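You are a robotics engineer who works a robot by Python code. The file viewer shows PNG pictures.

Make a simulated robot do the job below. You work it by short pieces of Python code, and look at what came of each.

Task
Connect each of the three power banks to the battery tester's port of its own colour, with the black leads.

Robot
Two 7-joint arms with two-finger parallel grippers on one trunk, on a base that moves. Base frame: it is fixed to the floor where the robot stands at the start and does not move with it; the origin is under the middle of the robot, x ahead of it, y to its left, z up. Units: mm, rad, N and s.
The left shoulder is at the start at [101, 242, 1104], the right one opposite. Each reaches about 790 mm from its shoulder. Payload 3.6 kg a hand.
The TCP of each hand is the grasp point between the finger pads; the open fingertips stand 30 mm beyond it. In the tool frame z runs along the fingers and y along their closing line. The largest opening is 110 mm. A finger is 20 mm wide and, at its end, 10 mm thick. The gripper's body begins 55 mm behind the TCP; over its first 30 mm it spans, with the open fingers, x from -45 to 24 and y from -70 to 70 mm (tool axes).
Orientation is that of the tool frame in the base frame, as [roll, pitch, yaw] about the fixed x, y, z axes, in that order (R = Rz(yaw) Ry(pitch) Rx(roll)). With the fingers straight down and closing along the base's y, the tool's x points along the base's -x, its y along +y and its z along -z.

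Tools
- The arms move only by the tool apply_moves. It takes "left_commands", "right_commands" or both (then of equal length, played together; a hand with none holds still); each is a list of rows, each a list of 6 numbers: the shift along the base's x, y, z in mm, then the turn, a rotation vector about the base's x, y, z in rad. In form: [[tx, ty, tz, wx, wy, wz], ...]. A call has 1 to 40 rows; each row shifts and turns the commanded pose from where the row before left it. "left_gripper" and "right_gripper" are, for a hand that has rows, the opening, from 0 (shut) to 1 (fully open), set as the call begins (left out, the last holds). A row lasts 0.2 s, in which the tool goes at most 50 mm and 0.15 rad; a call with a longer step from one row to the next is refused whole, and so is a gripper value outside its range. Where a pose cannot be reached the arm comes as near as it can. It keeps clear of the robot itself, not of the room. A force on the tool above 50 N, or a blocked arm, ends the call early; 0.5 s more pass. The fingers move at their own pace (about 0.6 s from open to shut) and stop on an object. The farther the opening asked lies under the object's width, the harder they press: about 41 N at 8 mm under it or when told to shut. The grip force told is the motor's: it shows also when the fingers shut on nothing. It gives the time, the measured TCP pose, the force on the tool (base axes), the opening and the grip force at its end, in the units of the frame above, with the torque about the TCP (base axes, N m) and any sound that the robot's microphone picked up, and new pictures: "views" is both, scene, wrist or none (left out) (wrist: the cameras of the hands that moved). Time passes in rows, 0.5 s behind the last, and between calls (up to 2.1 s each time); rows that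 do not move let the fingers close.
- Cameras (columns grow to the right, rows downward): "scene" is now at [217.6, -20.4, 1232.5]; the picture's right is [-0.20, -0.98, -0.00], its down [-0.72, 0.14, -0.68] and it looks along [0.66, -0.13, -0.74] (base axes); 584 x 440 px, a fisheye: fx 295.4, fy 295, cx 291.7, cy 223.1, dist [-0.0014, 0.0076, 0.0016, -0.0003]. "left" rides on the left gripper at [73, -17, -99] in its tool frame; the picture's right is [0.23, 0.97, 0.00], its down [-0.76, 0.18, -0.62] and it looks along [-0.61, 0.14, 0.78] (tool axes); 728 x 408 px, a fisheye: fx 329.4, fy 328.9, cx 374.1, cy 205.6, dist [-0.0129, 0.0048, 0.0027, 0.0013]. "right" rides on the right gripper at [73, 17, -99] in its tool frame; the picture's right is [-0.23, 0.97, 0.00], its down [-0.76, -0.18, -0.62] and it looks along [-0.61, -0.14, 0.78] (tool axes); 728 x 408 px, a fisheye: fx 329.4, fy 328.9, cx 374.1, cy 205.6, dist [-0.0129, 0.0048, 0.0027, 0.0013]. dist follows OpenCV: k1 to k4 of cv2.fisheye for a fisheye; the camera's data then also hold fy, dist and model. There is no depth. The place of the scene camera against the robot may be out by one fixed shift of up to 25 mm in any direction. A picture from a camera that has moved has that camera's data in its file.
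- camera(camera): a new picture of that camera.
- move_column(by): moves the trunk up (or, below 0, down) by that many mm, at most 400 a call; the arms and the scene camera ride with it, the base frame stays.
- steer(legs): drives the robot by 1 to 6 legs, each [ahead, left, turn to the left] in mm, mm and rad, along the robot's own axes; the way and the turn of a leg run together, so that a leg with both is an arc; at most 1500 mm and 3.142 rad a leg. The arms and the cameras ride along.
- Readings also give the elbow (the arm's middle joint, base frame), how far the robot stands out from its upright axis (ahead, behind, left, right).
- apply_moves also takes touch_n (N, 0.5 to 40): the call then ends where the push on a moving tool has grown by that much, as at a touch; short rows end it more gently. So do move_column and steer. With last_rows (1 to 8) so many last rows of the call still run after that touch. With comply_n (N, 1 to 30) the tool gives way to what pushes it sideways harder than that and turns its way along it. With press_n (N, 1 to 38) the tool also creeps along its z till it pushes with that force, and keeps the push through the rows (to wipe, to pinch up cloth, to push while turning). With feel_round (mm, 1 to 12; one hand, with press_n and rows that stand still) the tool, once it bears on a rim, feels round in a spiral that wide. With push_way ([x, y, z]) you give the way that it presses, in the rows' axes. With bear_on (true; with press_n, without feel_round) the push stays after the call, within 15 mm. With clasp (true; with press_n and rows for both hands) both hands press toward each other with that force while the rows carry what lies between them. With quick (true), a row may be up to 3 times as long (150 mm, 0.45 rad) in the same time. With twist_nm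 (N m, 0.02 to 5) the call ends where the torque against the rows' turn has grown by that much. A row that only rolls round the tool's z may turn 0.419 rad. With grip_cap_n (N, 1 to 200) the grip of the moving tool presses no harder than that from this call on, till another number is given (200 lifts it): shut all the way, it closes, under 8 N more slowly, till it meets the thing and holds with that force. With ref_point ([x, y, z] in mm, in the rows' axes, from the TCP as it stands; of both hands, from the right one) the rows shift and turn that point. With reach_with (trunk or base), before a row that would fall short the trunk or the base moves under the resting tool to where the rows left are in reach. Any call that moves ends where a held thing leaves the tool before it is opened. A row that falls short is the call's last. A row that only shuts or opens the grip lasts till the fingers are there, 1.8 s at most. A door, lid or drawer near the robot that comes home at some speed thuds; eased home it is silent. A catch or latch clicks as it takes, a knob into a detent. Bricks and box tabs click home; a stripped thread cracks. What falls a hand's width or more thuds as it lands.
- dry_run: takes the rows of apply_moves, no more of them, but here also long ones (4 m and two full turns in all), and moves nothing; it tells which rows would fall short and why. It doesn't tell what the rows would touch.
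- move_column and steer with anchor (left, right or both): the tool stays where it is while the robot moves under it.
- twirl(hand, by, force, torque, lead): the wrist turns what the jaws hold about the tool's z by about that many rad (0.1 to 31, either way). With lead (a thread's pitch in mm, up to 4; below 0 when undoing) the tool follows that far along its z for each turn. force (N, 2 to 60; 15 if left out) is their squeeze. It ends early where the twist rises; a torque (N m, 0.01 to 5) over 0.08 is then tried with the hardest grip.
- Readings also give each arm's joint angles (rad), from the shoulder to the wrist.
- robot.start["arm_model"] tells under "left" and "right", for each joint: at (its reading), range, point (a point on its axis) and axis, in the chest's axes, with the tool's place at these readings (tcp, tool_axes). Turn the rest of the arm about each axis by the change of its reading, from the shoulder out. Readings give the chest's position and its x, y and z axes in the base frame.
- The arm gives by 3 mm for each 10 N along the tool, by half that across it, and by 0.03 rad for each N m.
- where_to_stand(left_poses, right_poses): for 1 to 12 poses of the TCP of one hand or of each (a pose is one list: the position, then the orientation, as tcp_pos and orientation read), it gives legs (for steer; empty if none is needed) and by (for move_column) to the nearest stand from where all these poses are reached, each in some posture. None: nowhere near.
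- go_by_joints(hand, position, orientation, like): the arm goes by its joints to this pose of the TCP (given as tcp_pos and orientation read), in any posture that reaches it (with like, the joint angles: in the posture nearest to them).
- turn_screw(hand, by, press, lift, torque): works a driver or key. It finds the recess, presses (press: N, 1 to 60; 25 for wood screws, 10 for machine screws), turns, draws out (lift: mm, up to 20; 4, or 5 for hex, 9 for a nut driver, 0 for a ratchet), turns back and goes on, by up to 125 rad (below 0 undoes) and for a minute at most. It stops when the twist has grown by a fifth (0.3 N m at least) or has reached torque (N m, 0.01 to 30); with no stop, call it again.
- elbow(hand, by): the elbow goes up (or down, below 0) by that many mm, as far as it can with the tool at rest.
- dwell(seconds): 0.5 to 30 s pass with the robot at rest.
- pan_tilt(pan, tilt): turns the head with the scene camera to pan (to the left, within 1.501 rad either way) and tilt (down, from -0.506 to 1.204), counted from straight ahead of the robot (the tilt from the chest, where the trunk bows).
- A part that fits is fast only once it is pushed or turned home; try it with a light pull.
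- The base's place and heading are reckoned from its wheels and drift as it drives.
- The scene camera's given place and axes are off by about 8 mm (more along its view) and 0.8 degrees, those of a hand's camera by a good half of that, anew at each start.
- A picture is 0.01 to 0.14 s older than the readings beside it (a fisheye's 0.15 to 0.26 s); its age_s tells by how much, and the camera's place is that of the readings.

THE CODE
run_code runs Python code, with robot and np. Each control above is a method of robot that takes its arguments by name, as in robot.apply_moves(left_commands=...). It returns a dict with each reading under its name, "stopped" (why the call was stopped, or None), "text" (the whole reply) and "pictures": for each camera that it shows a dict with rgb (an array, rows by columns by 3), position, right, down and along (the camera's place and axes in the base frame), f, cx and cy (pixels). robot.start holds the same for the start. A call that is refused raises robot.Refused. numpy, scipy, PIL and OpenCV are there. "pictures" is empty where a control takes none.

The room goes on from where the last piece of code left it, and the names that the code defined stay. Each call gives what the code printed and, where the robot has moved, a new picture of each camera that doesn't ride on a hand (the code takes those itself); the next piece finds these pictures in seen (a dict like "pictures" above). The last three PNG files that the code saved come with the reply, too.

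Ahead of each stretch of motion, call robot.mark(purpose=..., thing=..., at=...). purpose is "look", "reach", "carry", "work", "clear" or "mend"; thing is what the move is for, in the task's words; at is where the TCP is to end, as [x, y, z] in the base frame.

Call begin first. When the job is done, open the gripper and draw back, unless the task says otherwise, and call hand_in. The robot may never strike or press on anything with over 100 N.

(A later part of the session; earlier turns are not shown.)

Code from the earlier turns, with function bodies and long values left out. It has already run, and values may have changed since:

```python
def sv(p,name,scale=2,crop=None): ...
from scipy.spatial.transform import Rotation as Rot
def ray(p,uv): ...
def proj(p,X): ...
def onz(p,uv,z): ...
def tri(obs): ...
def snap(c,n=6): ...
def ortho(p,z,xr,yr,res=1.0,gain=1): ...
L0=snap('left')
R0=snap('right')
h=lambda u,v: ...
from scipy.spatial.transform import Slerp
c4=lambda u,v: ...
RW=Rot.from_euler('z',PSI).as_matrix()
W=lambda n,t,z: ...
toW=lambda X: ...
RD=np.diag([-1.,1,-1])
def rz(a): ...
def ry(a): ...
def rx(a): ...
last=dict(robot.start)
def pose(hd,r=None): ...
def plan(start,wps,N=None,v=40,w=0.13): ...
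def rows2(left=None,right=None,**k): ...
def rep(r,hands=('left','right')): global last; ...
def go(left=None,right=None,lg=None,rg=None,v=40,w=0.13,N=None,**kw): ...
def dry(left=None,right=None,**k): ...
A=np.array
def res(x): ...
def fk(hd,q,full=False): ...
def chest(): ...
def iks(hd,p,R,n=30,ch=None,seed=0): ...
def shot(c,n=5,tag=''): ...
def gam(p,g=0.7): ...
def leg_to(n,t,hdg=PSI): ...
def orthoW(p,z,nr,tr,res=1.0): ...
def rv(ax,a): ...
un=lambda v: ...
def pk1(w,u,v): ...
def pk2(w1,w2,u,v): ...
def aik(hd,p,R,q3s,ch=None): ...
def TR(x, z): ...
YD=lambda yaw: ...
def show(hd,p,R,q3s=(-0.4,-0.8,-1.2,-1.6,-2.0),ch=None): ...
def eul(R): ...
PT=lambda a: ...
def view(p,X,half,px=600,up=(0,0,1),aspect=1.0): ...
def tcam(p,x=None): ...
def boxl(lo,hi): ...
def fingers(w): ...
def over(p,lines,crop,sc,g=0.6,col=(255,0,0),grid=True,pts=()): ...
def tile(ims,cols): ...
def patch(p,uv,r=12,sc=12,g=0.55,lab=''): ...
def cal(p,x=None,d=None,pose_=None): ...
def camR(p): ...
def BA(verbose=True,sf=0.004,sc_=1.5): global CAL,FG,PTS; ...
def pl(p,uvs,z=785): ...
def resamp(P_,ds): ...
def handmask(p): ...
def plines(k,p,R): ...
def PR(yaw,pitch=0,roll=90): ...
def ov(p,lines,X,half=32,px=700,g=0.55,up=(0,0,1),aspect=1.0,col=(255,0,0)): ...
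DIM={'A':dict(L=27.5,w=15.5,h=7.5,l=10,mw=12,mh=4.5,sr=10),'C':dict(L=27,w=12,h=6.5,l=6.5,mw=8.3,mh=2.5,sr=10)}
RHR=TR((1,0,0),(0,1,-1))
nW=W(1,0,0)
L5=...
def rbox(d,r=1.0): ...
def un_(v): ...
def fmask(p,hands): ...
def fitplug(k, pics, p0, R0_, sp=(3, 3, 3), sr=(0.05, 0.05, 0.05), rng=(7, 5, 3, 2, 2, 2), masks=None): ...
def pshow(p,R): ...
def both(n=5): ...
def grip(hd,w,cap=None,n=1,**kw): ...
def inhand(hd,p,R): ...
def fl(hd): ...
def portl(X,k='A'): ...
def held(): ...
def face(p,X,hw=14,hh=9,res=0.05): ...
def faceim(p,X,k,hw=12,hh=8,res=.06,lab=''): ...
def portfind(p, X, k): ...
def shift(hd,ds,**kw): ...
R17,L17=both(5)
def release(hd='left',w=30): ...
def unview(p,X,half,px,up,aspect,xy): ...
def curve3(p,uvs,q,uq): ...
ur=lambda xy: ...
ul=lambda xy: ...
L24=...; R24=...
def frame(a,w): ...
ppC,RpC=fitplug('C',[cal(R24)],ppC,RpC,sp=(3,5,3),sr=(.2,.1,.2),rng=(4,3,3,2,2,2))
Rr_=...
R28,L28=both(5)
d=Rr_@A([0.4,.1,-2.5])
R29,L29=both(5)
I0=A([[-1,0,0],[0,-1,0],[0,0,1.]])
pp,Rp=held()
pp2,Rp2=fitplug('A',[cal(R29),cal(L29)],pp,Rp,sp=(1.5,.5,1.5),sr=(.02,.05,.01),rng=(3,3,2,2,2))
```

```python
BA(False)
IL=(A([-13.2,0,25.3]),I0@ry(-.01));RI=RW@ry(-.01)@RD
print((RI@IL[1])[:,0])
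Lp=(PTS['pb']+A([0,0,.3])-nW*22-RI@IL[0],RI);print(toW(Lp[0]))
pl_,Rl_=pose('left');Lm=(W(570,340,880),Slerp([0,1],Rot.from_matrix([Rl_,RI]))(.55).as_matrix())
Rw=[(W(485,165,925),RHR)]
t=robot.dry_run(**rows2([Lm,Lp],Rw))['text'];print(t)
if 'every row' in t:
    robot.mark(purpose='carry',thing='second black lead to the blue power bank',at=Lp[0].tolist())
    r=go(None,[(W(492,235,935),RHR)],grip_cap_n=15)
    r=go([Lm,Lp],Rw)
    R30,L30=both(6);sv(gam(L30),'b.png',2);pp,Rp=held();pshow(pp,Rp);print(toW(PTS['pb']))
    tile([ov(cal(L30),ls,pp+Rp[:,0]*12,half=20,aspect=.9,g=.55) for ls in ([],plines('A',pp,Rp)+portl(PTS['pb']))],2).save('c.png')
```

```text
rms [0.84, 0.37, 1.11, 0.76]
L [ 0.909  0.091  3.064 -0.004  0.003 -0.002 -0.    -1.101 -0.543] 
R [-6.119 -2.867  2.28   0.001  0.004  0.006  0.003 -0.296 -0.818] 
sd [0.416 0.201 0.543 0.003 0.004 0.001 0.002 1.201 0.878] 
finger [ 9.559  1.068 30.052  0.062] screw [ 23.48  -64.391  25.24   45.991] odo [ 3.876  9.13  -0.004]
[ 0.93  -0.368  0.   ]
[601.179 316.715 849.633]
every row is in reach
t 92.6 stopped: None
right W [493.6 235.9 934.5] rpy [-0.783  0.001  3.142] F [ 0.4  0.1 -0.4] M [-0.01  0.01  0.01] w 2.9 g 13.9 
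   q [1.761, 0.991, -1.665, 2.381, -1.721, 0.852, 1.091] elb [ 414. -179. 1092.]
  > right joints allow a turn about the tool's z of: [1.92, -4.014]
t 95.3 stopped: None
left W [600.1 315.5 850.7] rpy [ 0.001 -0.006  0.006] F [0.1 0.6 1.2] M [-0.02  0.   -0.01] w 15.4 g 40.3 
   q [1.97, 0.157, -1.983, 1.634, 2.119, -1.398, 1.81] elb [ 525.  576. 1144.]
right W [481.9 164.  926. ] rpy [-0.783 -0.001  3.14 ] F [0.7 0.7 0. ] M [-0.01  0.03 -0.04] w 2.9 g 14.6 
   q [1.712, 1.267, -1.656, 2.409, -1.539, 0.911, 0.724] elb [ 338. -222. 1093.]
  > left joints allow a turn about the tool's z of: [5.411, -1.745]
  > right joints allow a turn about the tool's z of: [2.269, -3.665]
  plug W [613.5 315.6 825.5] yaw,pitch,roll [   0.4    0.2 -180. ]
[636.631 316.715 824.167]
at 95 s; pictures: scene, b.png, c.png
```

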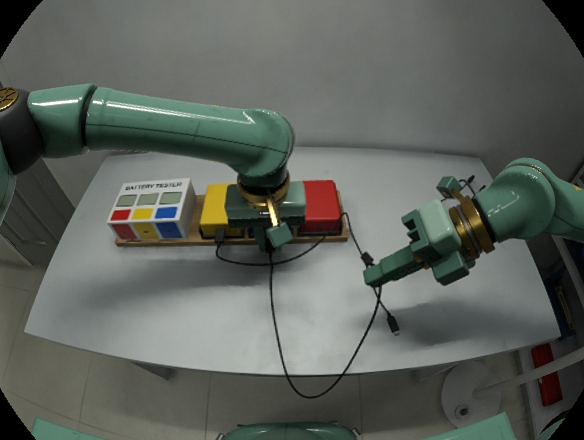

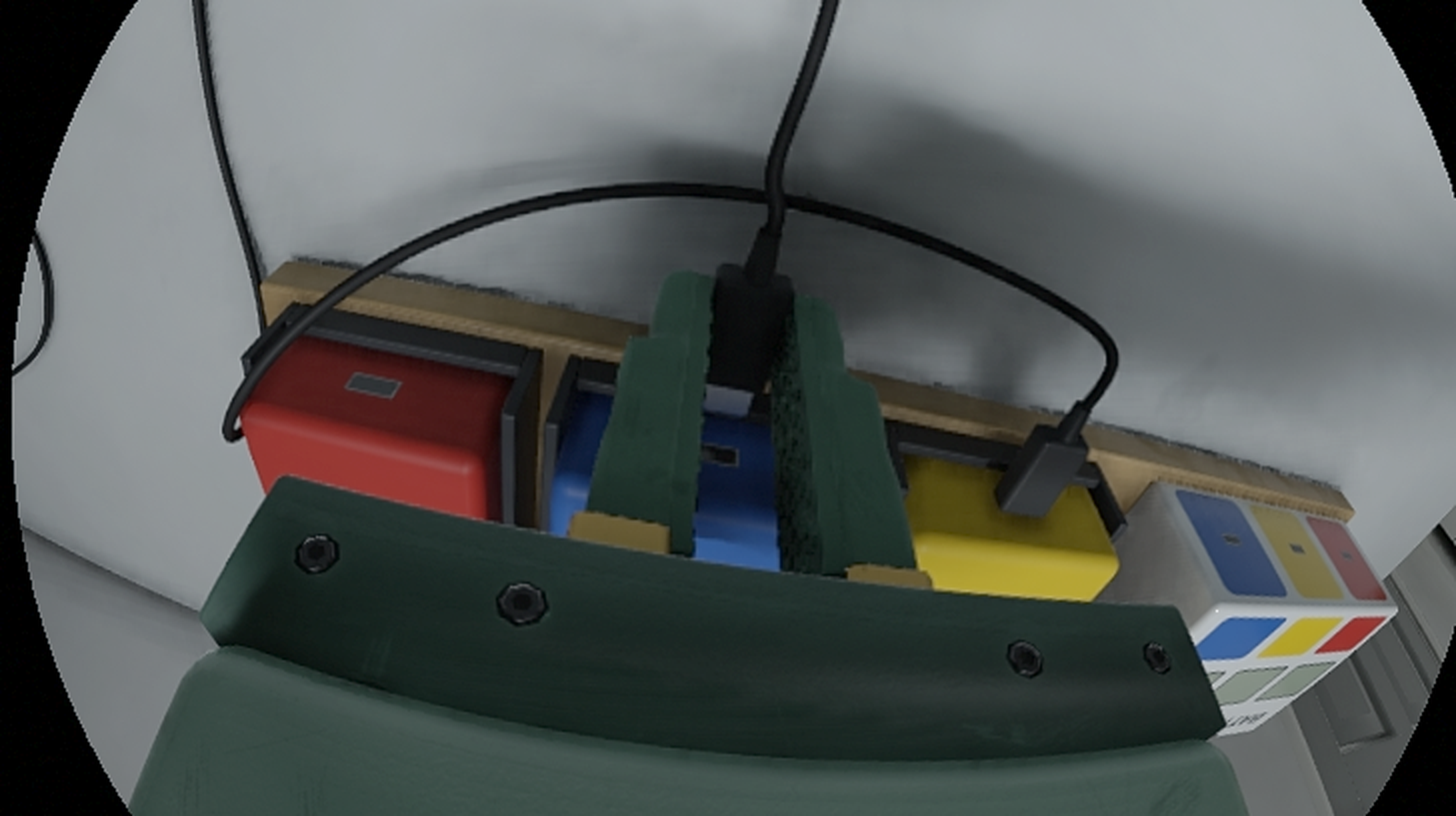

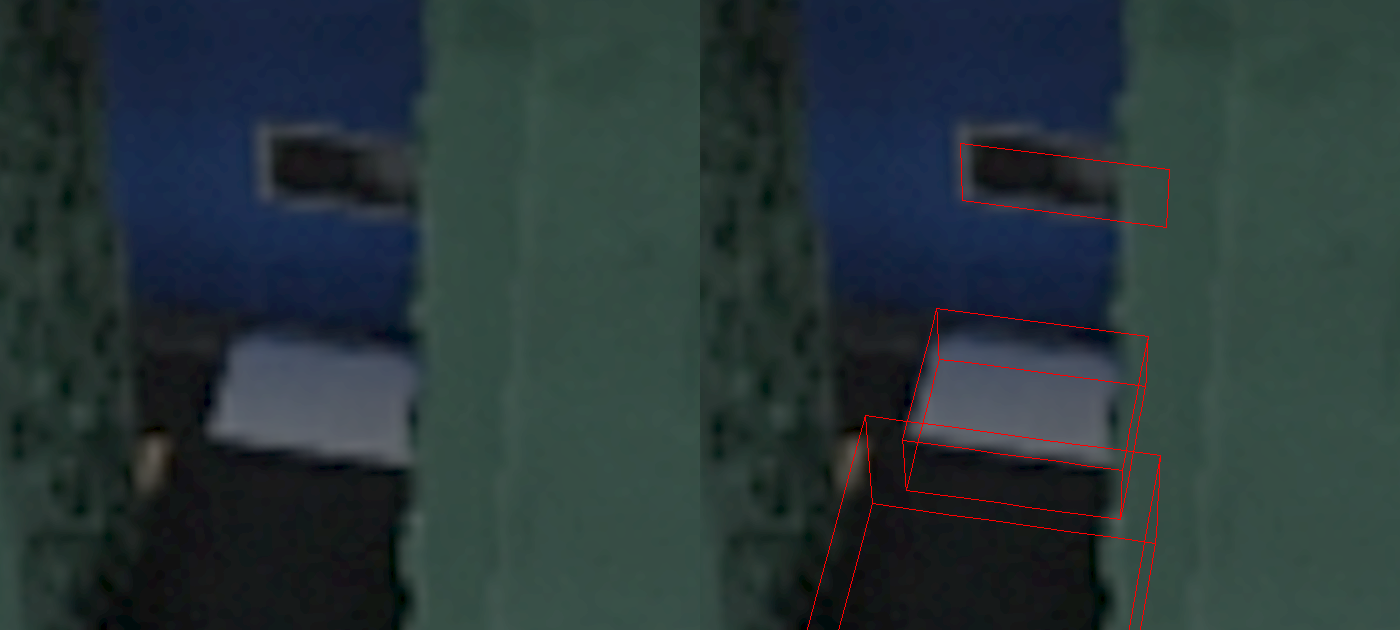

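```python
robot.mark(purpose='work',thing='USB-A plug into the blue power bank',at=W(623,316.5,850).tolist())
r=shift('left',[(4,.5,-.4,0,0,-.003),(4,.4,-.4,0,0,-.002),(3,0,0)]+[(1.5,0,0)]*5,touch_n=6)
L31=shot('left');pp,Rp=held();pshow(pp,Rp)
tile([ov(cal(L31),ls,PTS['pb']-nW*5,half=20,aspect=.8,g=.5) for ls in ([],plines('A',pp,Rp)+portl(PTS['pb']))],2).save('c.png')
```

```text
t 97.2 stopped: stopped in row 7 (left hand): the force on the tool changed by as much as was asked; the commanded pose now lies on the row's line, as far along as the tool got
left W [614.  315.9 851. ] rpy [ 0.003 -0.005 -0.006] F [-0.3  0.4  1.8] M [ 0.   -0.01  0.  ] w 15.4 g 41.1 
   q [1.957, 0.15, -1.972, 1.571, 2.136, -1.419, 1.758] elb [ 528.  575. 1142.]
  > left joints allow a turn about the tool's z of: [5.061, -1.745]
  > stopped in row 7 (left hand): the force on the tool changed by as much as was asked; the commanded pose now lies on the row's line, as far along as the tool got
  plug W [627.3 315.9 825.8] yaw,pitch,roll [  -0.3    0.3 -179.9]
at 97 s; pictures: scene, c.png
```

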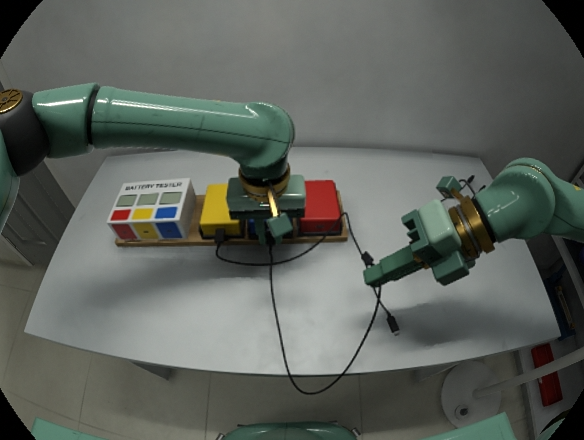

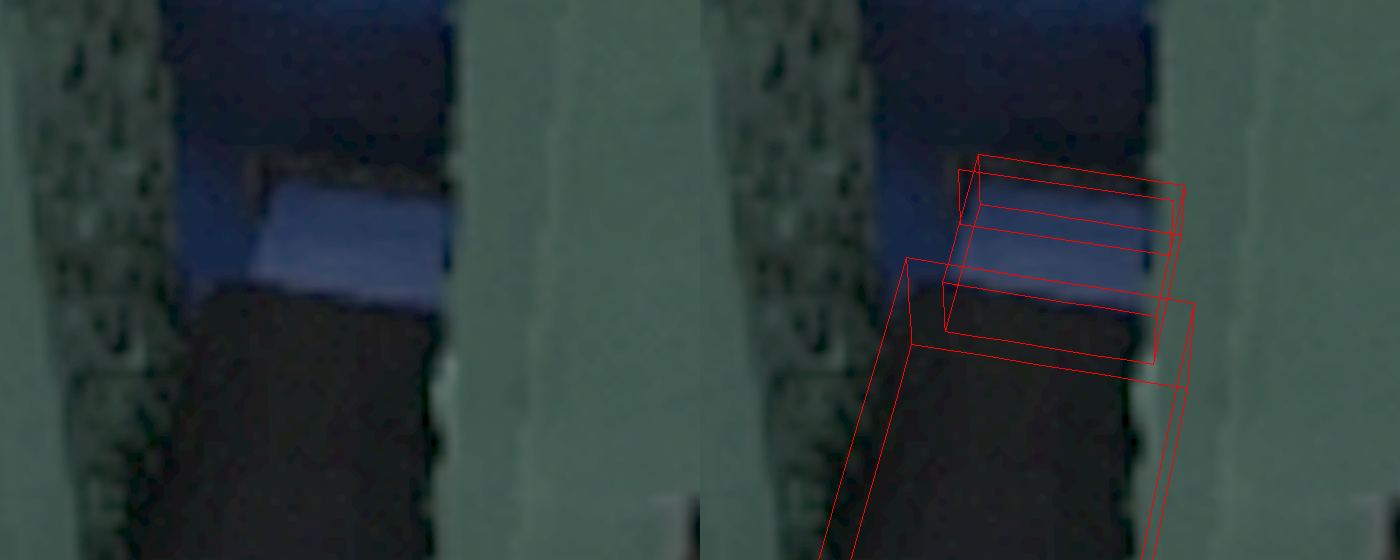

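```python
r=shift('left',[(2,.25,-.2)]*2+[(2,0,0)]*6+[(1,0,0)]+[(0,0,0)]*2,touch_n=20)
L32=shot('left');pp,Rp=held();pshow(pp,Rp)
tile([ov(cal(L32),[],PTS['pb']-nW*6,half=24,aspect=.8,g=.5),ov(cal(L17),[],PTS['py']-nW*6,half=24,aspect=.8,g=.5)],2).save('c.png')
```

```text
t 99.7 stopped: None
left W [623.2 316.4 853. ] rpy [ 0.001  0.01  -0.006] F [-16.9  -0.    4.5] M [ 0.    0.35 -0.01] w 15.4 g 41.4 
   q [1.939, 0.145, -1.962, 1.511, 2.166, -1.44, 1.705] elb [ 527.  571. 1138.]
  > left joints allow a turn about the tool's z of: [5.061, -1.745]
  > heard: snap
  plug W [636.1 316.4 827.6] yaw,pitch,roll [  -0.3    1.1 -180. ]
at 100 s; pictures: scene, c.png
```

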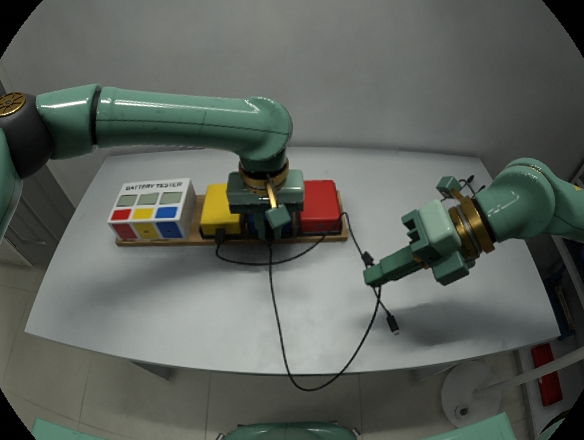

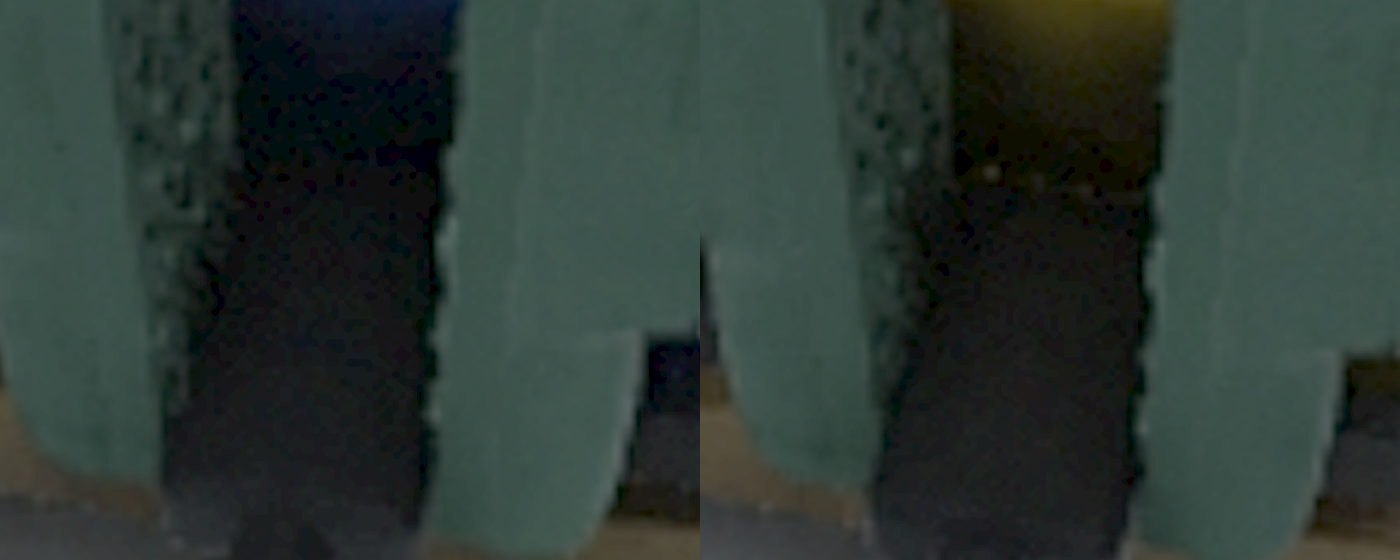

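```python
r=shift('left',[(-3,0,.5),(-3,0,.5),(-2,0,.3),(-1.5,0,0)]+[(0,0,0)]*3)
R33,L33=both(5)
tile([ov(cal(L33),[],PTS['pb']-nW*6,half=24,aspect=.8,g=.5)],1).save('c.png')
IC=(R24['pose'][1].T@(ppC-R24['pose'][0]),R24['pose'][1].T@RpC)
tp_,tR_=pose('right');ppC,RpC=fitplug('C',[cal(R33)],tp_+tR_@IC[0],tR_@IC[1],sp=(3,3,3),sr=(.2,.1,.2));print(inhand('right',ppC,RpC));pshow(ppC,RpC)
sv(gam(R33),'a.png',2)
```

```text
t 101.1 stopped: None
left W [624.  316.8 850.7] rpy [-0.004 -0.009 -0.009] F [ 2.  -4.8  1.1] M [-0.08 -0.02 -0.14] w 15.4 g 41.2 
   q [1.948, 0.155, -1.965, 1.545, 2.135, -1.421, 1.726] elb [ 527.  573. 1138.]
  > left joints allow a turn about the tool's z of: [5.061, -1.745]
fit C n 103 med 0.2 bias -0.0 dx [-0.779 -1.174  1.76  -0.133 -0.055  0.019]
(array([54.849, 22.488, 30.836]), array([[ 0.883,  0.071, -0.463],
       [ 0.452,  0.131,  0.882],
       [ 0.123, -0.989,  0.083]]))
  plug W [538.4 169.5 888. ] yaw,pitch,roll [-14.9  23.9 138.4]
at 101 s; pictures: scene, c.png, a.png
```

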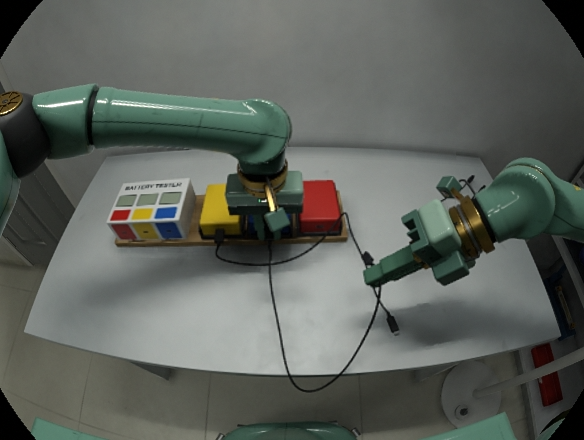

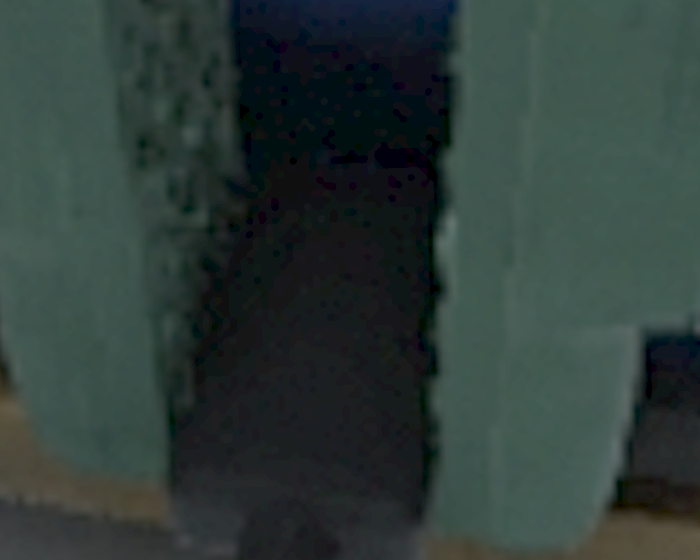

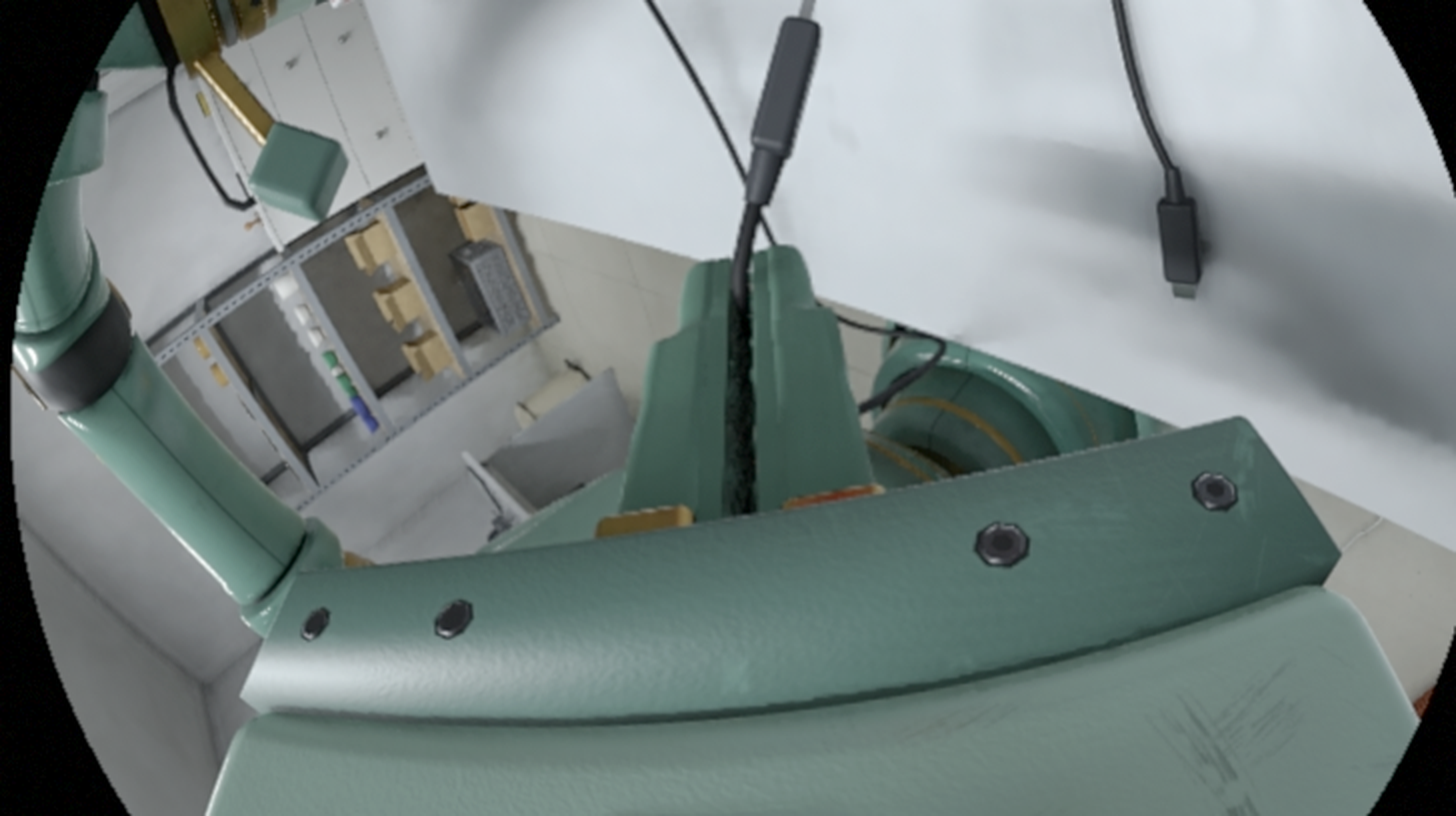

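```python
IC=inhand('right',ppC,RpC)
H=W(555,375,895);RpH=RW@ry(np.radians(10))@rx(np.radians(138))
RRh=RpH@IC[1].T;Rh=(H-RRh@IC[0],RRh);RLh=RpH@I0.T;Lst=(H-RLh@A([-14,0,23+55]),RLh)
Lw=[(W(612,317,885),YD(0)),(W(585,400,935),Slerp([0,1],Rot.from_matrix([YD(0),RLh]))(.7).as_matrix()),Lst]
Rw=[(pose('right')[0]+W(0,10,5),Slerp([0,1],Rot.from_matrix([pose('right')[1],RRh]))(.7).as_matrix()),Rh]
a_=rows2(Lw,Rw);t=robot.dry_run(**a_)['text'];print(t)
print(np.c_[toW(pose('left')[0]+np.cumsum(A(a_['left_commands'])[:,:3],0)),toW(pose('right')[0]+np.cumsum(A(a_['right_commands'])[:,:3],0))].round())
if 'every row' in t:
    robot.mark(purpose='clear',thing='USB-A plug in the blue power bank',at=Lst[0].tolist())
    release()
    robot.mark(purpose='carry',thing='second black lead, USB-C plug',at=Rh[0].tolist())
    r=go(Lw,Rw)
    R34,L34=both(6);tp_,tR_=pose('right')
    pp,Rp=fitplug('C',[cal(R34),cal(L34)],tp_+tR_@IC[0],tR_@IC[1],sp=(4,5,4),sr=(.2,.1,.2),rng=(12,10,7,5,3,2,2));pshow(pp,Rp);print(inhand('left',pp,Rp))
    tile([ov(cal(p),plines('C',pp,Rp),pp-Rp[:,0]*16,half=32,aspect=.8,up=-Rp[:,2] if p is R34 else Rp[:,1]) for p in (R34,L34)],2).save('c.png')
```

```text
every row is in reach
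[[622. 316. 858. 483. 164. 926.]
 [614. 316. 877. 483. 165. 928.]
 [610. 322. 895. 483. 170. 930.]
 [605. 339. 909. 484. 178. 931.]
 [598. 362. 919. 485. 199. 930.]
 [590. 386. 928. 487. 231. 928.]
 [582. 406. 938. 490. 274. 926.]
 [566. 418. 947. 493. 317. 923.]
 [555. 425. 953. 495. 346. 920.]
 [551. 427. 955. 496. 355. 919.]]
t 102.8 stopped: None
left W [620.9 317.3 850.7] rpy [-0.003 -0.008  0.   ] F [-0.7 -0.1  0.6] M [ 0.02 -0.01 -0.01] w 30.6 g 0.0 
   q [1.946, 0.154, -1.967, 1.545, 2.135, -1.419, 1.737] elb [ 527.  573. 1138.]
  > left joints allow a turn about the tool's z of: [5.061, -1.745]
t 105.2 stopped: None
left W [552.3 428.9 956.3] rpy [-0.728  0.171 -0.001] F [-0.6 -0.4 -0.3] M [-0.01 -0.01 -0.03] w 30.6 g 0.1 
   q [1.819, 0.977, -1.62, 2.056, 2.421, -1.161, 1.281] elb [ 415.  795. 1106.]
right W [492.8 352.7 920.5] rpy [-0.717  0.232 -2.878] F [ 0.6 -0.8  0. ] M [ 0.02  0.01 -0.01] w 2.9 g 14.5 
   q [1.71, 0.534, -1.646, 2.22, -2.063, 0.911, 1.157] elb [ 498.  -66. 1075.]
  > left joints allow a turn about the tool's z of: [5.411, -2.269]
  > right joints allow a turn about the tool's z of: [2.618, -5.76]
fit C n 139 med 0.25 bias -0.0 dx [-0.035 -5.005  4.378  0.161 -0.058 -0.014]
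  plug W [550.7 372.9 889.6] yaw,pitch,roll [ -1.6  13.3 147. ]
(array([-9.811,  2.006, 86.564]), array([[-0.998, -0.01 ,  0.065],
       [ 0.021, -0.988,  0.155],
       [ 0.063,  0.156,  0.986]]))
at 105 s; pictures: scene, c.png
```

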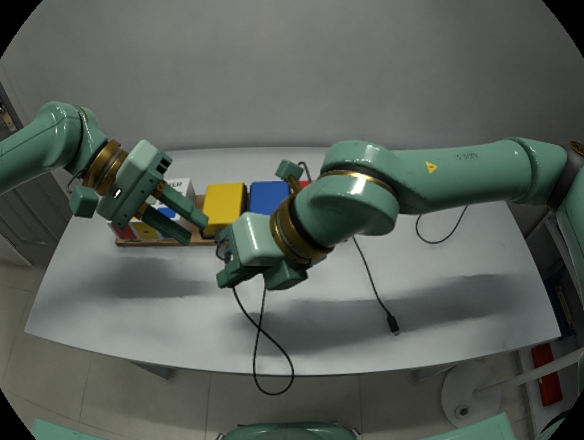

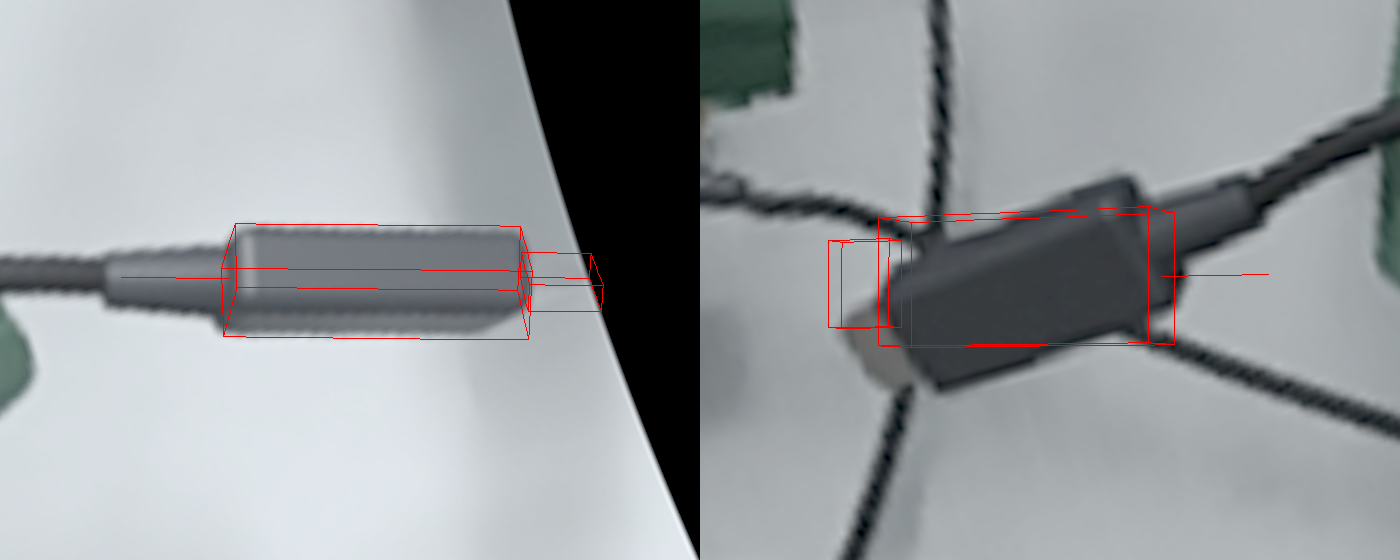

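```python
X=pp-Rp[:,0]*16;u1=-Rp[:,2].copy();u2=Rp[:,1].copy()
ur=lambda xy:unview(cal(R34),X,32,700,u1,.8,xy);ul=lambda xy:unview(cal(L34),X,32,700,u2,.8,(xy[0]-700,xy[1]))
f_=tri([(cal(R34),ur((508,280))),(cal(L34),ul((915,328)))]);b_=tri([(cal(R34),ur((105,277))),(cal(L34),ul((1250,198)))]);print(f_[1],b_[1],np.linalg.norm(f_[0]-b_[0]))
pp,Rp=fitplug('C',[cal(R34),cal(L34)],f_[0],frame(f_[0]-b_[0],u2),sp=(3,3,3),sr=(.2,.1,.1),rng=(4,3,3,2,2,2));pshow(pp,Rp);print(inhand('left',pp,Rp));print(inhand('right',pp,Rp))
tile([ov(cal(p),plines('C',pp,Rp),pp-Rp[:,0]*16,half=28,aspect=.7,up=-Rp[:,2] if p is R34 else Rp[:,1]) for p in (R34,L34)],2).save('c.png')
RLg=Rp@I0.T;Lg=(pp-RLg@A([-14,0,24.5]),RLg);Lm=(Lg[0]-RLg[:,2]*25,RLg);print(toW(Lg[0]))
dry([Lm,Lg],None,v=18)
```

```text
[array([0. , 0.2]), array([-0. ,  0.1])] [array([-0.1, -1.1]), array([-0. , -0.8])] 37.34304559120766
fit C n 152 med 0.2 bias 0.1 dx [ 0.194 -0.595  0.283 -0.012 -0.005 -0.022]
  plug W [548.6 376.  885.8] yaw,pitch,roll [ 11.3  28.6 152. ]
(array([-8.407,  7.043, 87.553]), array([[-0.93 , -0.318,  0.186],
       [ 0.345, -0.928,  0.139],
       [ 0.129,  0.193,  0.973]]))
(array([50.399, 25.254, 41.045]), array([[ 0.742,  0.255, -0.62 ],
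       [ 0.483,  0.437,  0.759],
       [ 0.464, -0.862,  0.201]]))
[544.474 386.874 911.518]
7 rows: every row is in reach
at 105 s; pictures: scene, c.png
```

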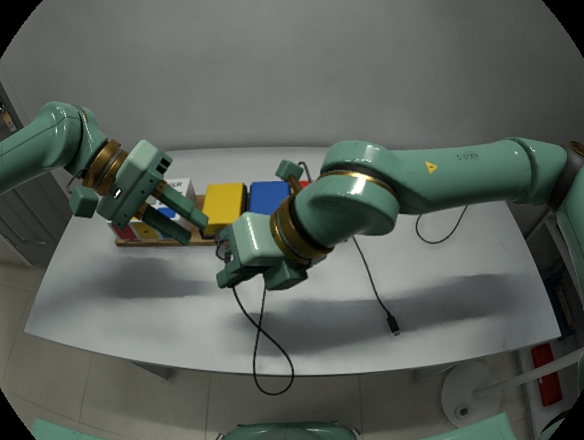

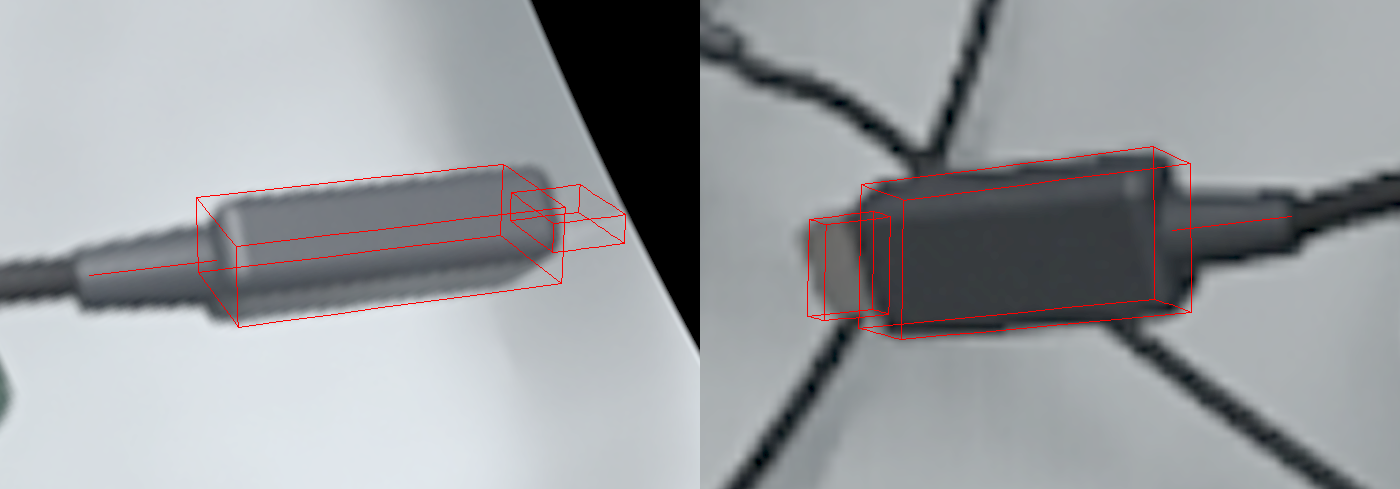

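```python
pp,Rp=fitplug('C',[cal(R34),cal(L34)],pp,Rp@rx(np.radians(-36)),sp=(3,3,3),sr=(.2,.1,.1),rng=(4,3,3,2,2,2));pshow(pp,Rp);print(inhand('left',pp,Rp));print(inhand('right',pp,Rp))
tile([ov(cal(p),plines('C',pp,Rp),pp-Rp[:,0]*16,half=28,aspect=.7,up=-Rp[:,2] if p is R34 else Rp[:,1]) for p in (R34,L34)],2).save('c.png')
RLg=Rp@I0.T;Lg=(pp-RLg@A([-14,0,24.5]),RLg);Lm=(Lg[0]-RLg[:,2]*25,RLg);print(toW(Lg[0]))
dry([Lm,Lg],None,v=18)
def handpts(hd,ps,w=30):
    s=-17 if hd=='left' else 17
    bs=[((-24,-62,-112),(26,62,-54)),((-47,-20,-90),(-24,20,-58)),((55,s-22,-130),(100,s+22,-88)),((-10,-w/2-18,-55),(10,w/2+18,30)),((-48,-48,-235),(48,48,-112))]
    return [toW(np.vstack(boxl(*b))@ps[1].T+ps[0]) for b in bs]
for nm,b in zip(('body','cam2','cam','fing','wrist'),handpts('left',Lg)):print(nm,b.min(0).round(),b.max(0).round())
```

```text
fit C n 169 med 0.2 bias 0.12 dx [ 0.118 -0.007  0.33  -0.115 -0.004  0.008]
  plug W [548.7 375.7 885.6] yaw,pitch,roll [ 10.8  28.3 109.2]
(array([-8.527,  6.946, 87.869]), array([[-0.933, -0.353, -0.074],
       [ 0.336, -0.78 , -0.528],
       [ 0.129, -0.517,  0.846]]))
(array([50.367, 25.599, 40.992]), array([[ 0.746,  0.601, -0.287],
       [ 0.486, -0.196,  0.852],
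       [ 0.456, -0.775, -0.438]]))
[535.999 396.82  899.356]
10 rows: every row is in reach
body [480. 429. 852.] [587. 523. 996.]
cam2 [545. 452. 877.] [585. 495. 931.]
cam [444. 455. 947.] [ 506.  513. 1017.]
fing [509. 359. 858.] [562. 459. 947.]
wrist [465. 485. 869.] [ 599.  641. 1030.]
at 105 s; pictures: scene, c.png
```

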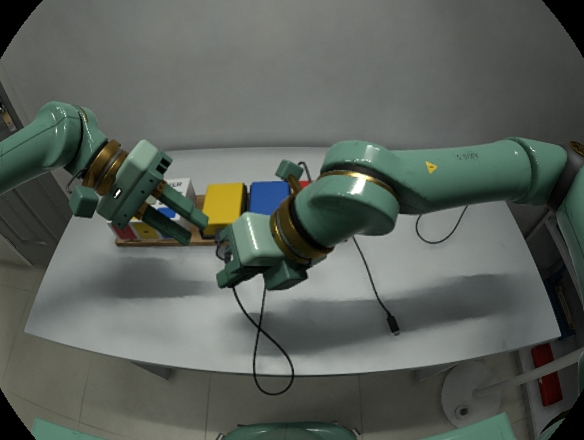

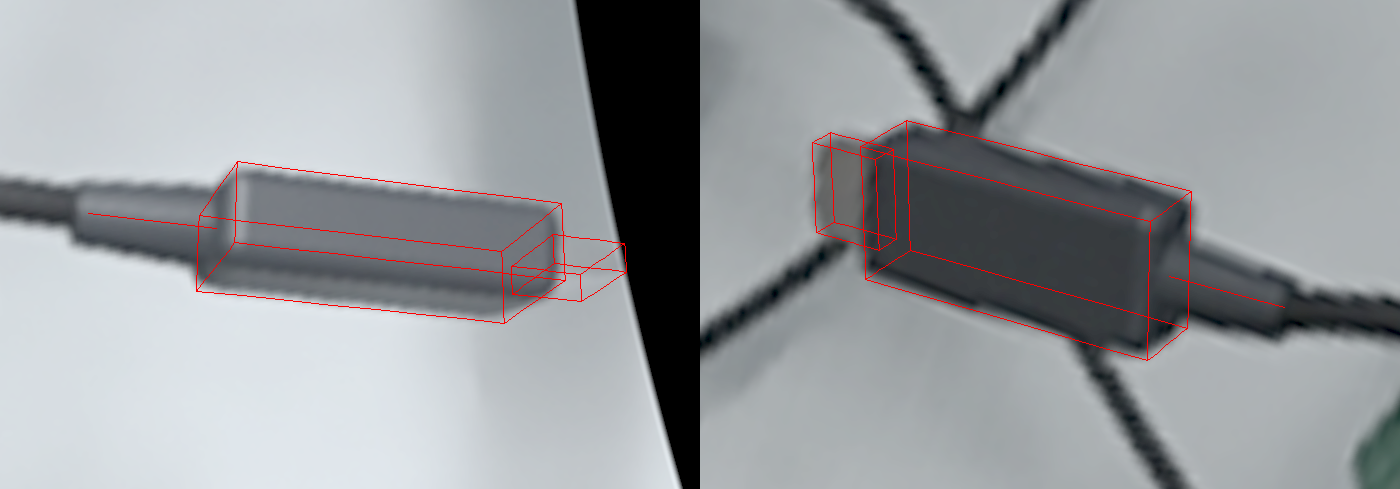

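```python
RLg=Rp@rx(np.radians(4))@I0.T;Lg=(pp-RLg@A([-14,0,25]),RLg);Lm=(Lg[0]-RLg[:,2]*28,RLg)
robot.mark(purpose='reach',thing='second black lead, USB-C plug (pass to the left hand)',at=Lg[0].tolist())
r=go([Lm,Lg],None,v=18)
R35,L35=both(5);print(inhand('left',pp,Rp))
pp,Rp=fitplug('C',[cal(R34),cal(L35)],pp,Rp,sp=(1,1,1),sr=(.05,.02,.02),rng=(4,3,2,2));print(inhand('left',pp,Rp))
tile([ov(cal(p),plines('C',pp,Rp),pp-Rp[:,0]*16,half=32,aspect=.8,up=-Rp[:,2] if p is R35 else Rp[:,1]) for p in (R35,L35)],2).save('c.png')
```

```text
t 107.6 stopped: None
left W [537.4 394.5 898.8] rpy [-1.174  0.489  0.185] F [ 0.2  0.1 -0.5] M [ 0.03 -0.02  0.01] w 30.6 g 0.0 
   q [1.351, 1.04, -1.522, 2.086, 2.538, -0.606, 0.932] elb [ 380.  807. 1026.]
  > left joints allow a turn about the tool's z of: [5.411, -2.269]
(array([-12.922,  -0.564,  22.12 ]), array([[-1.   , -0.005, -0.001],
       [ 0.005, -0.998, -0.064],
       [-0.001, -0.064,  0.998]]))
fit C n 171 med 0.18 bias 0.08 dx [ 0.613 -1.576 -0.586 -0.021  0.    -0.003]
(array([-13.526,   1.05 ,  21.636]), array([[-1.   , -0.009, -0.002],
       [ 0.009, -0.996, -0.085],
       [-0.001, -0.085,  0.996]]))
at 108 s; pictures: scene, c.png
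```

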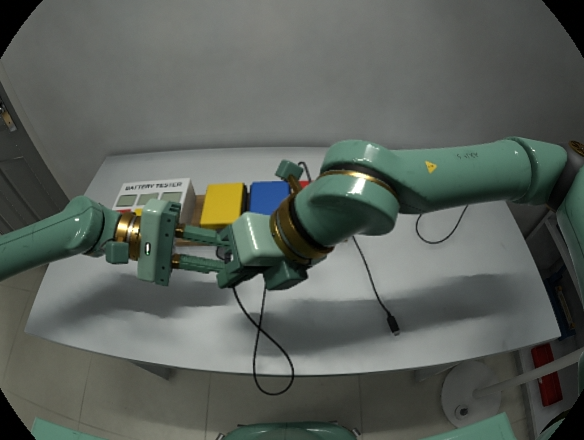

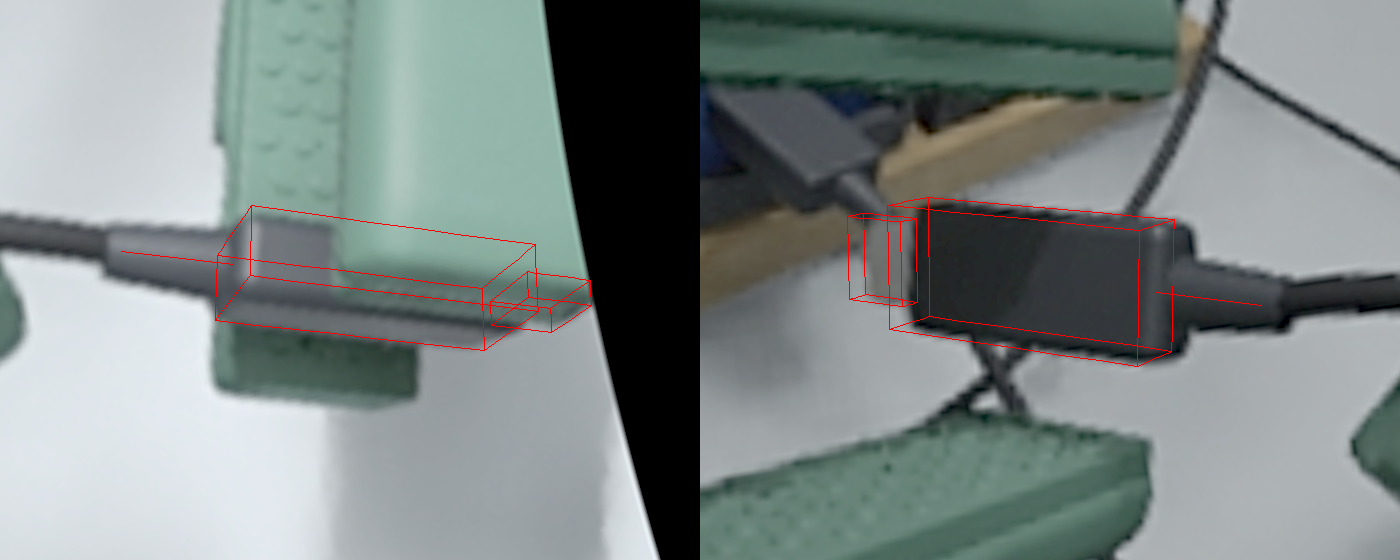

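```python
d=pose('left')[1]@A([2.2,0.3,-0.5])
r=rep(robot.apply_moves(left_commands=[[*d,0,0,0]]+[[0]*6]*4,left_gripper=0,grip_cap_n=200),['left'])
R36,L36=both(5)
if 10.5<last['left_width']<13.5:
    pr_,Rr_=pose('right');tg=pr_-Rr_[:,2]*50-Rr_[:,0]*5
    robot.mark(purpose='clear',thing='second black lead',at=tg.tolist())
    r=rep(robot.apply_moves(right_commands=[[0]*6]*2+plan(pose('right'),[(tg,Rr_)],v=25).tolist(),right_gripper=20/110))
R37,L37=both(6)
IL=(A([-13.8,0,22.8]),I0);pp,Rp=held()
tile([ov(cal(p),plines('C',pp,Rp)*k+fl('left')*(p is R37)*k,pp-Rp[:,0]*14,half=28,aspect=.7,up=-Rp[:,2] if p['cam']=='right' else Rp[:,1]) for k in (0,1) for p in (R37,L37)],2).save('c.png')
```

```text
t 108.7 stopped: None
left W [535.6 396.  900.1] rpy [-1.17   0.494  0.186] F [ 2.  -0.1 -0.3] M [ 0.04 -0.05  0.02] w 11.6 g 41.2 
   q [1.356, 1.047, -1.525, 2.094, 2.534, -0.604, 0.944] elb [ 381.  809. 1031.]
  > left joints allow a turn about the tool's z of: [5.411, -2.269]
t 110.5 stopped: None
left W [535.3 395.8 900.3] rpy [-1.172  0.496  0.185] F [ 0.1 -0.3 -0.3] M [ 0.03 -0.01  0.04] w 11.6 g 40.8 
   q [1.372, 1.045, -1.548, 2.093, 2.553, -0.597, 0.923] elb [ 379.  807. 1029.]
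right W [491.7 319.1 955.8] rpy [-0.721  0.232 -2.879] F [-0.5 -0.9  0.2] M [0.   0.02 0.  ] w 19.9 g 0.0 
   q [1.798, 0.665, -1.604, 2.299, -1.904, 0.934, 1.068] elb [ 484.  -99. 1102.]
  > right joints allow a turn about the tool's z of: [2.793, -4.189]
at 111 s; pictures: scene, c.png
```

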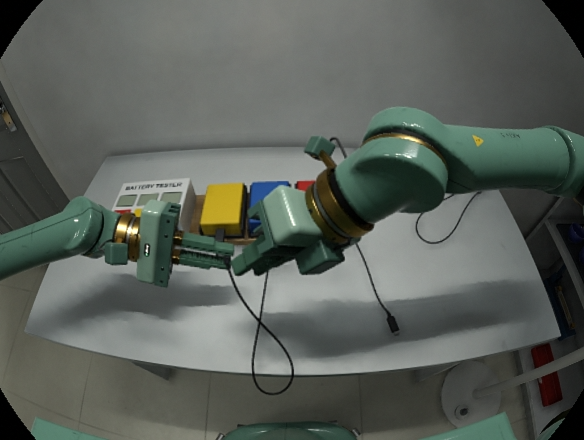

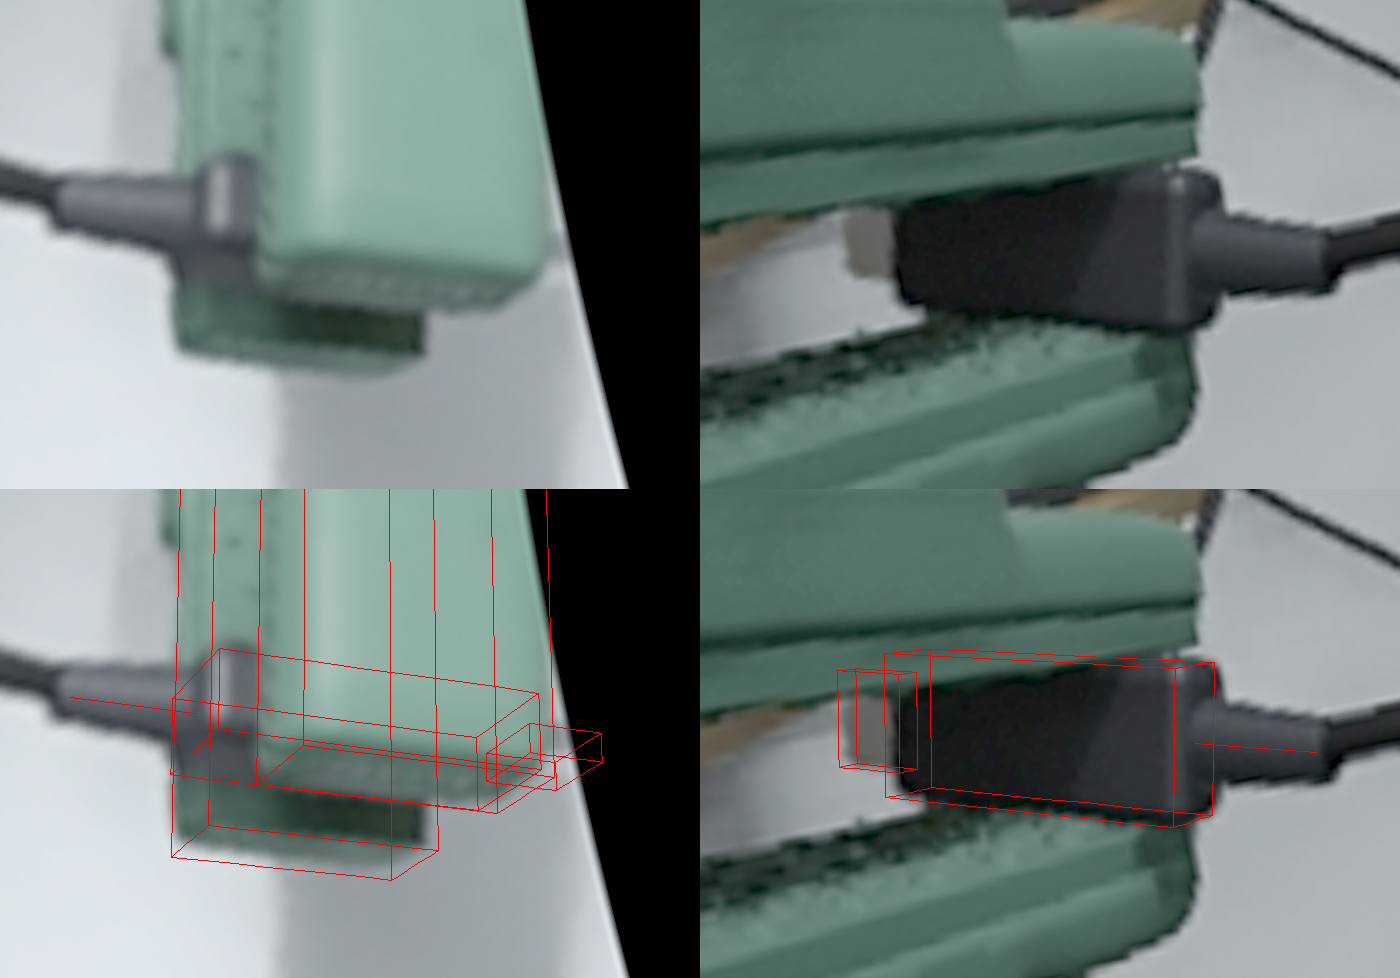

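```python
Rc3=PR(-168,0,0);pc3=onz(cal(R33),h(1180,240),784)+Rc3[:,0]*13.5
pc3,Rc3=fitplug('C',[cal(R33)],pc3,Rc3,sp=(3,3,.3),sr=(.1,.02,.15));pshow(pc3,Rc3)
show('left',pc3-Rc3[:,0]*14+A([0,0,28]),Rc3@RD,(-1.2,-1.6,-2.0,-2.3))
for uv in [(424,245),(434,242),(418,210),(426,205)]:print(toW(onz(cal(L24),h(*uv),788)))
print('A2',toW(tri([(cal(L0),h(187,305)),(cal(R0),h(1016,451)),(cal(L5),h(441,225))])[0]),'C2',toW(tri([(cal(L0),h(173,268)),(cal(R0),h(1005,418)),(cal(L5),h(436,191))])[0]))
for tilt in (0,15,25,35):
  for y in (120,-60):
    R=RW@rz(np.radians(-60))@ry(np.radians(-tilt))@rz(np.radians(y+60))@RD;tip=W(785,-178,783);print(tilt,y);show('right',tip-R[:,2]*30,R,(-1.6,))
IL=(A([-13.3,0,23.0]),I0);RI=YD(0)
Lp=(PTS['tb']-nW*18-RI@IL[0],RI);print(toW(Lp[0]))
pl_,Rl_=pose('left');Lm=(W(570,470,885),Slerp([0,1],Rot.from_matrix([Rl_,RI]))(.65).as_matrix())
dry([Lm,Lp],None)
```

```text
fit C n 71 med 0.29 bias 0.2 dx [ 0.403 -0.473  0.039  0.044 -0.001 -0.018]
  plug W [443.2 116.8 784. ] yaw,pitch,roll [-169.    -0.     2.5]
     [ 1.42 -0.36 -1.6   1.39  1.8  -1.91 -0.59] [ 478.  416. 1001.] 0.04
     [ 1.42 -0.36 -1.6   1.39 -2.57  1.91  1.32] [ 478.  416. 1001.] 0.04
[ 801.153 -200.618  788.   ]
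[ 783.475 -168.878  788.   ]
[ 766.166 -220.449  788.   ]
[ 750.147 -194.354  788.   ]
A2 [ 798.24  -195.569  787.969] C2 [ 766.07  -219.607  785.474]
0 120
0 -60
15 120
     [ 1.61  0.69 -1.6   0.7   1.77 -1.47 -1.58] [ 474. -105. 1055.] 0.67
     [ 1.61  0.69 -1.6   0.7  -2.22  1.47  0.71] [ 474. -105. 1055.] 0.64
15 -60
     [ 1.61  0.69 -1.6   0.7   1.77 -1.47  1.56] [ 474. -105. 1055.] 0.66
     [ 1.61  0.69 -1.6   0.7  -2.22  1.47 -2.44] [ 474. -105. 1055.] 0.57
25 120
     [ 1.58  0.76 -1.6   0.96  1.52 -1.44 -1.35] [ 459. -125. 1051.] 0.92
     [ 1.58  0.76 -1.6   0.96 -2.45  1.45  0.96] [ 459. -125. 1051.] 0.41
25 -60
     [ 1.58  0.76 -1.6   0.96  1.52 -1.44  1.79] [ 459. -125. 1051.] 0.92
     [ 1.58  0.76 -1.6   0.96 -2.45  1.44 -2.18] [ 459. -125. 1051.] 0.41
35 120
     [ 1.54  0.79 -1.6   1.11  1.29 -1.47 -1.14] [ 451. -132. 1043.] 0.97
     [ 1.54  0.79 -1.6   1.11 -2.7   1.47  1.15] [ 451. -132. 1043.] 0.16
35 -60
     [ 1.54  0.79 -1.6   1.11  1.29 -1.47  2.  ] [ 451. -132. 1043.] 0.97
     [ 1.54  0.79 -1.6   1.11 -2.7   1.47 -1.99] [ 451. -132. 1043.] 0.16
[603.69  507.239 850.48 ]
14 rows: every row is in reach
at 111 s; pictures: scene
```

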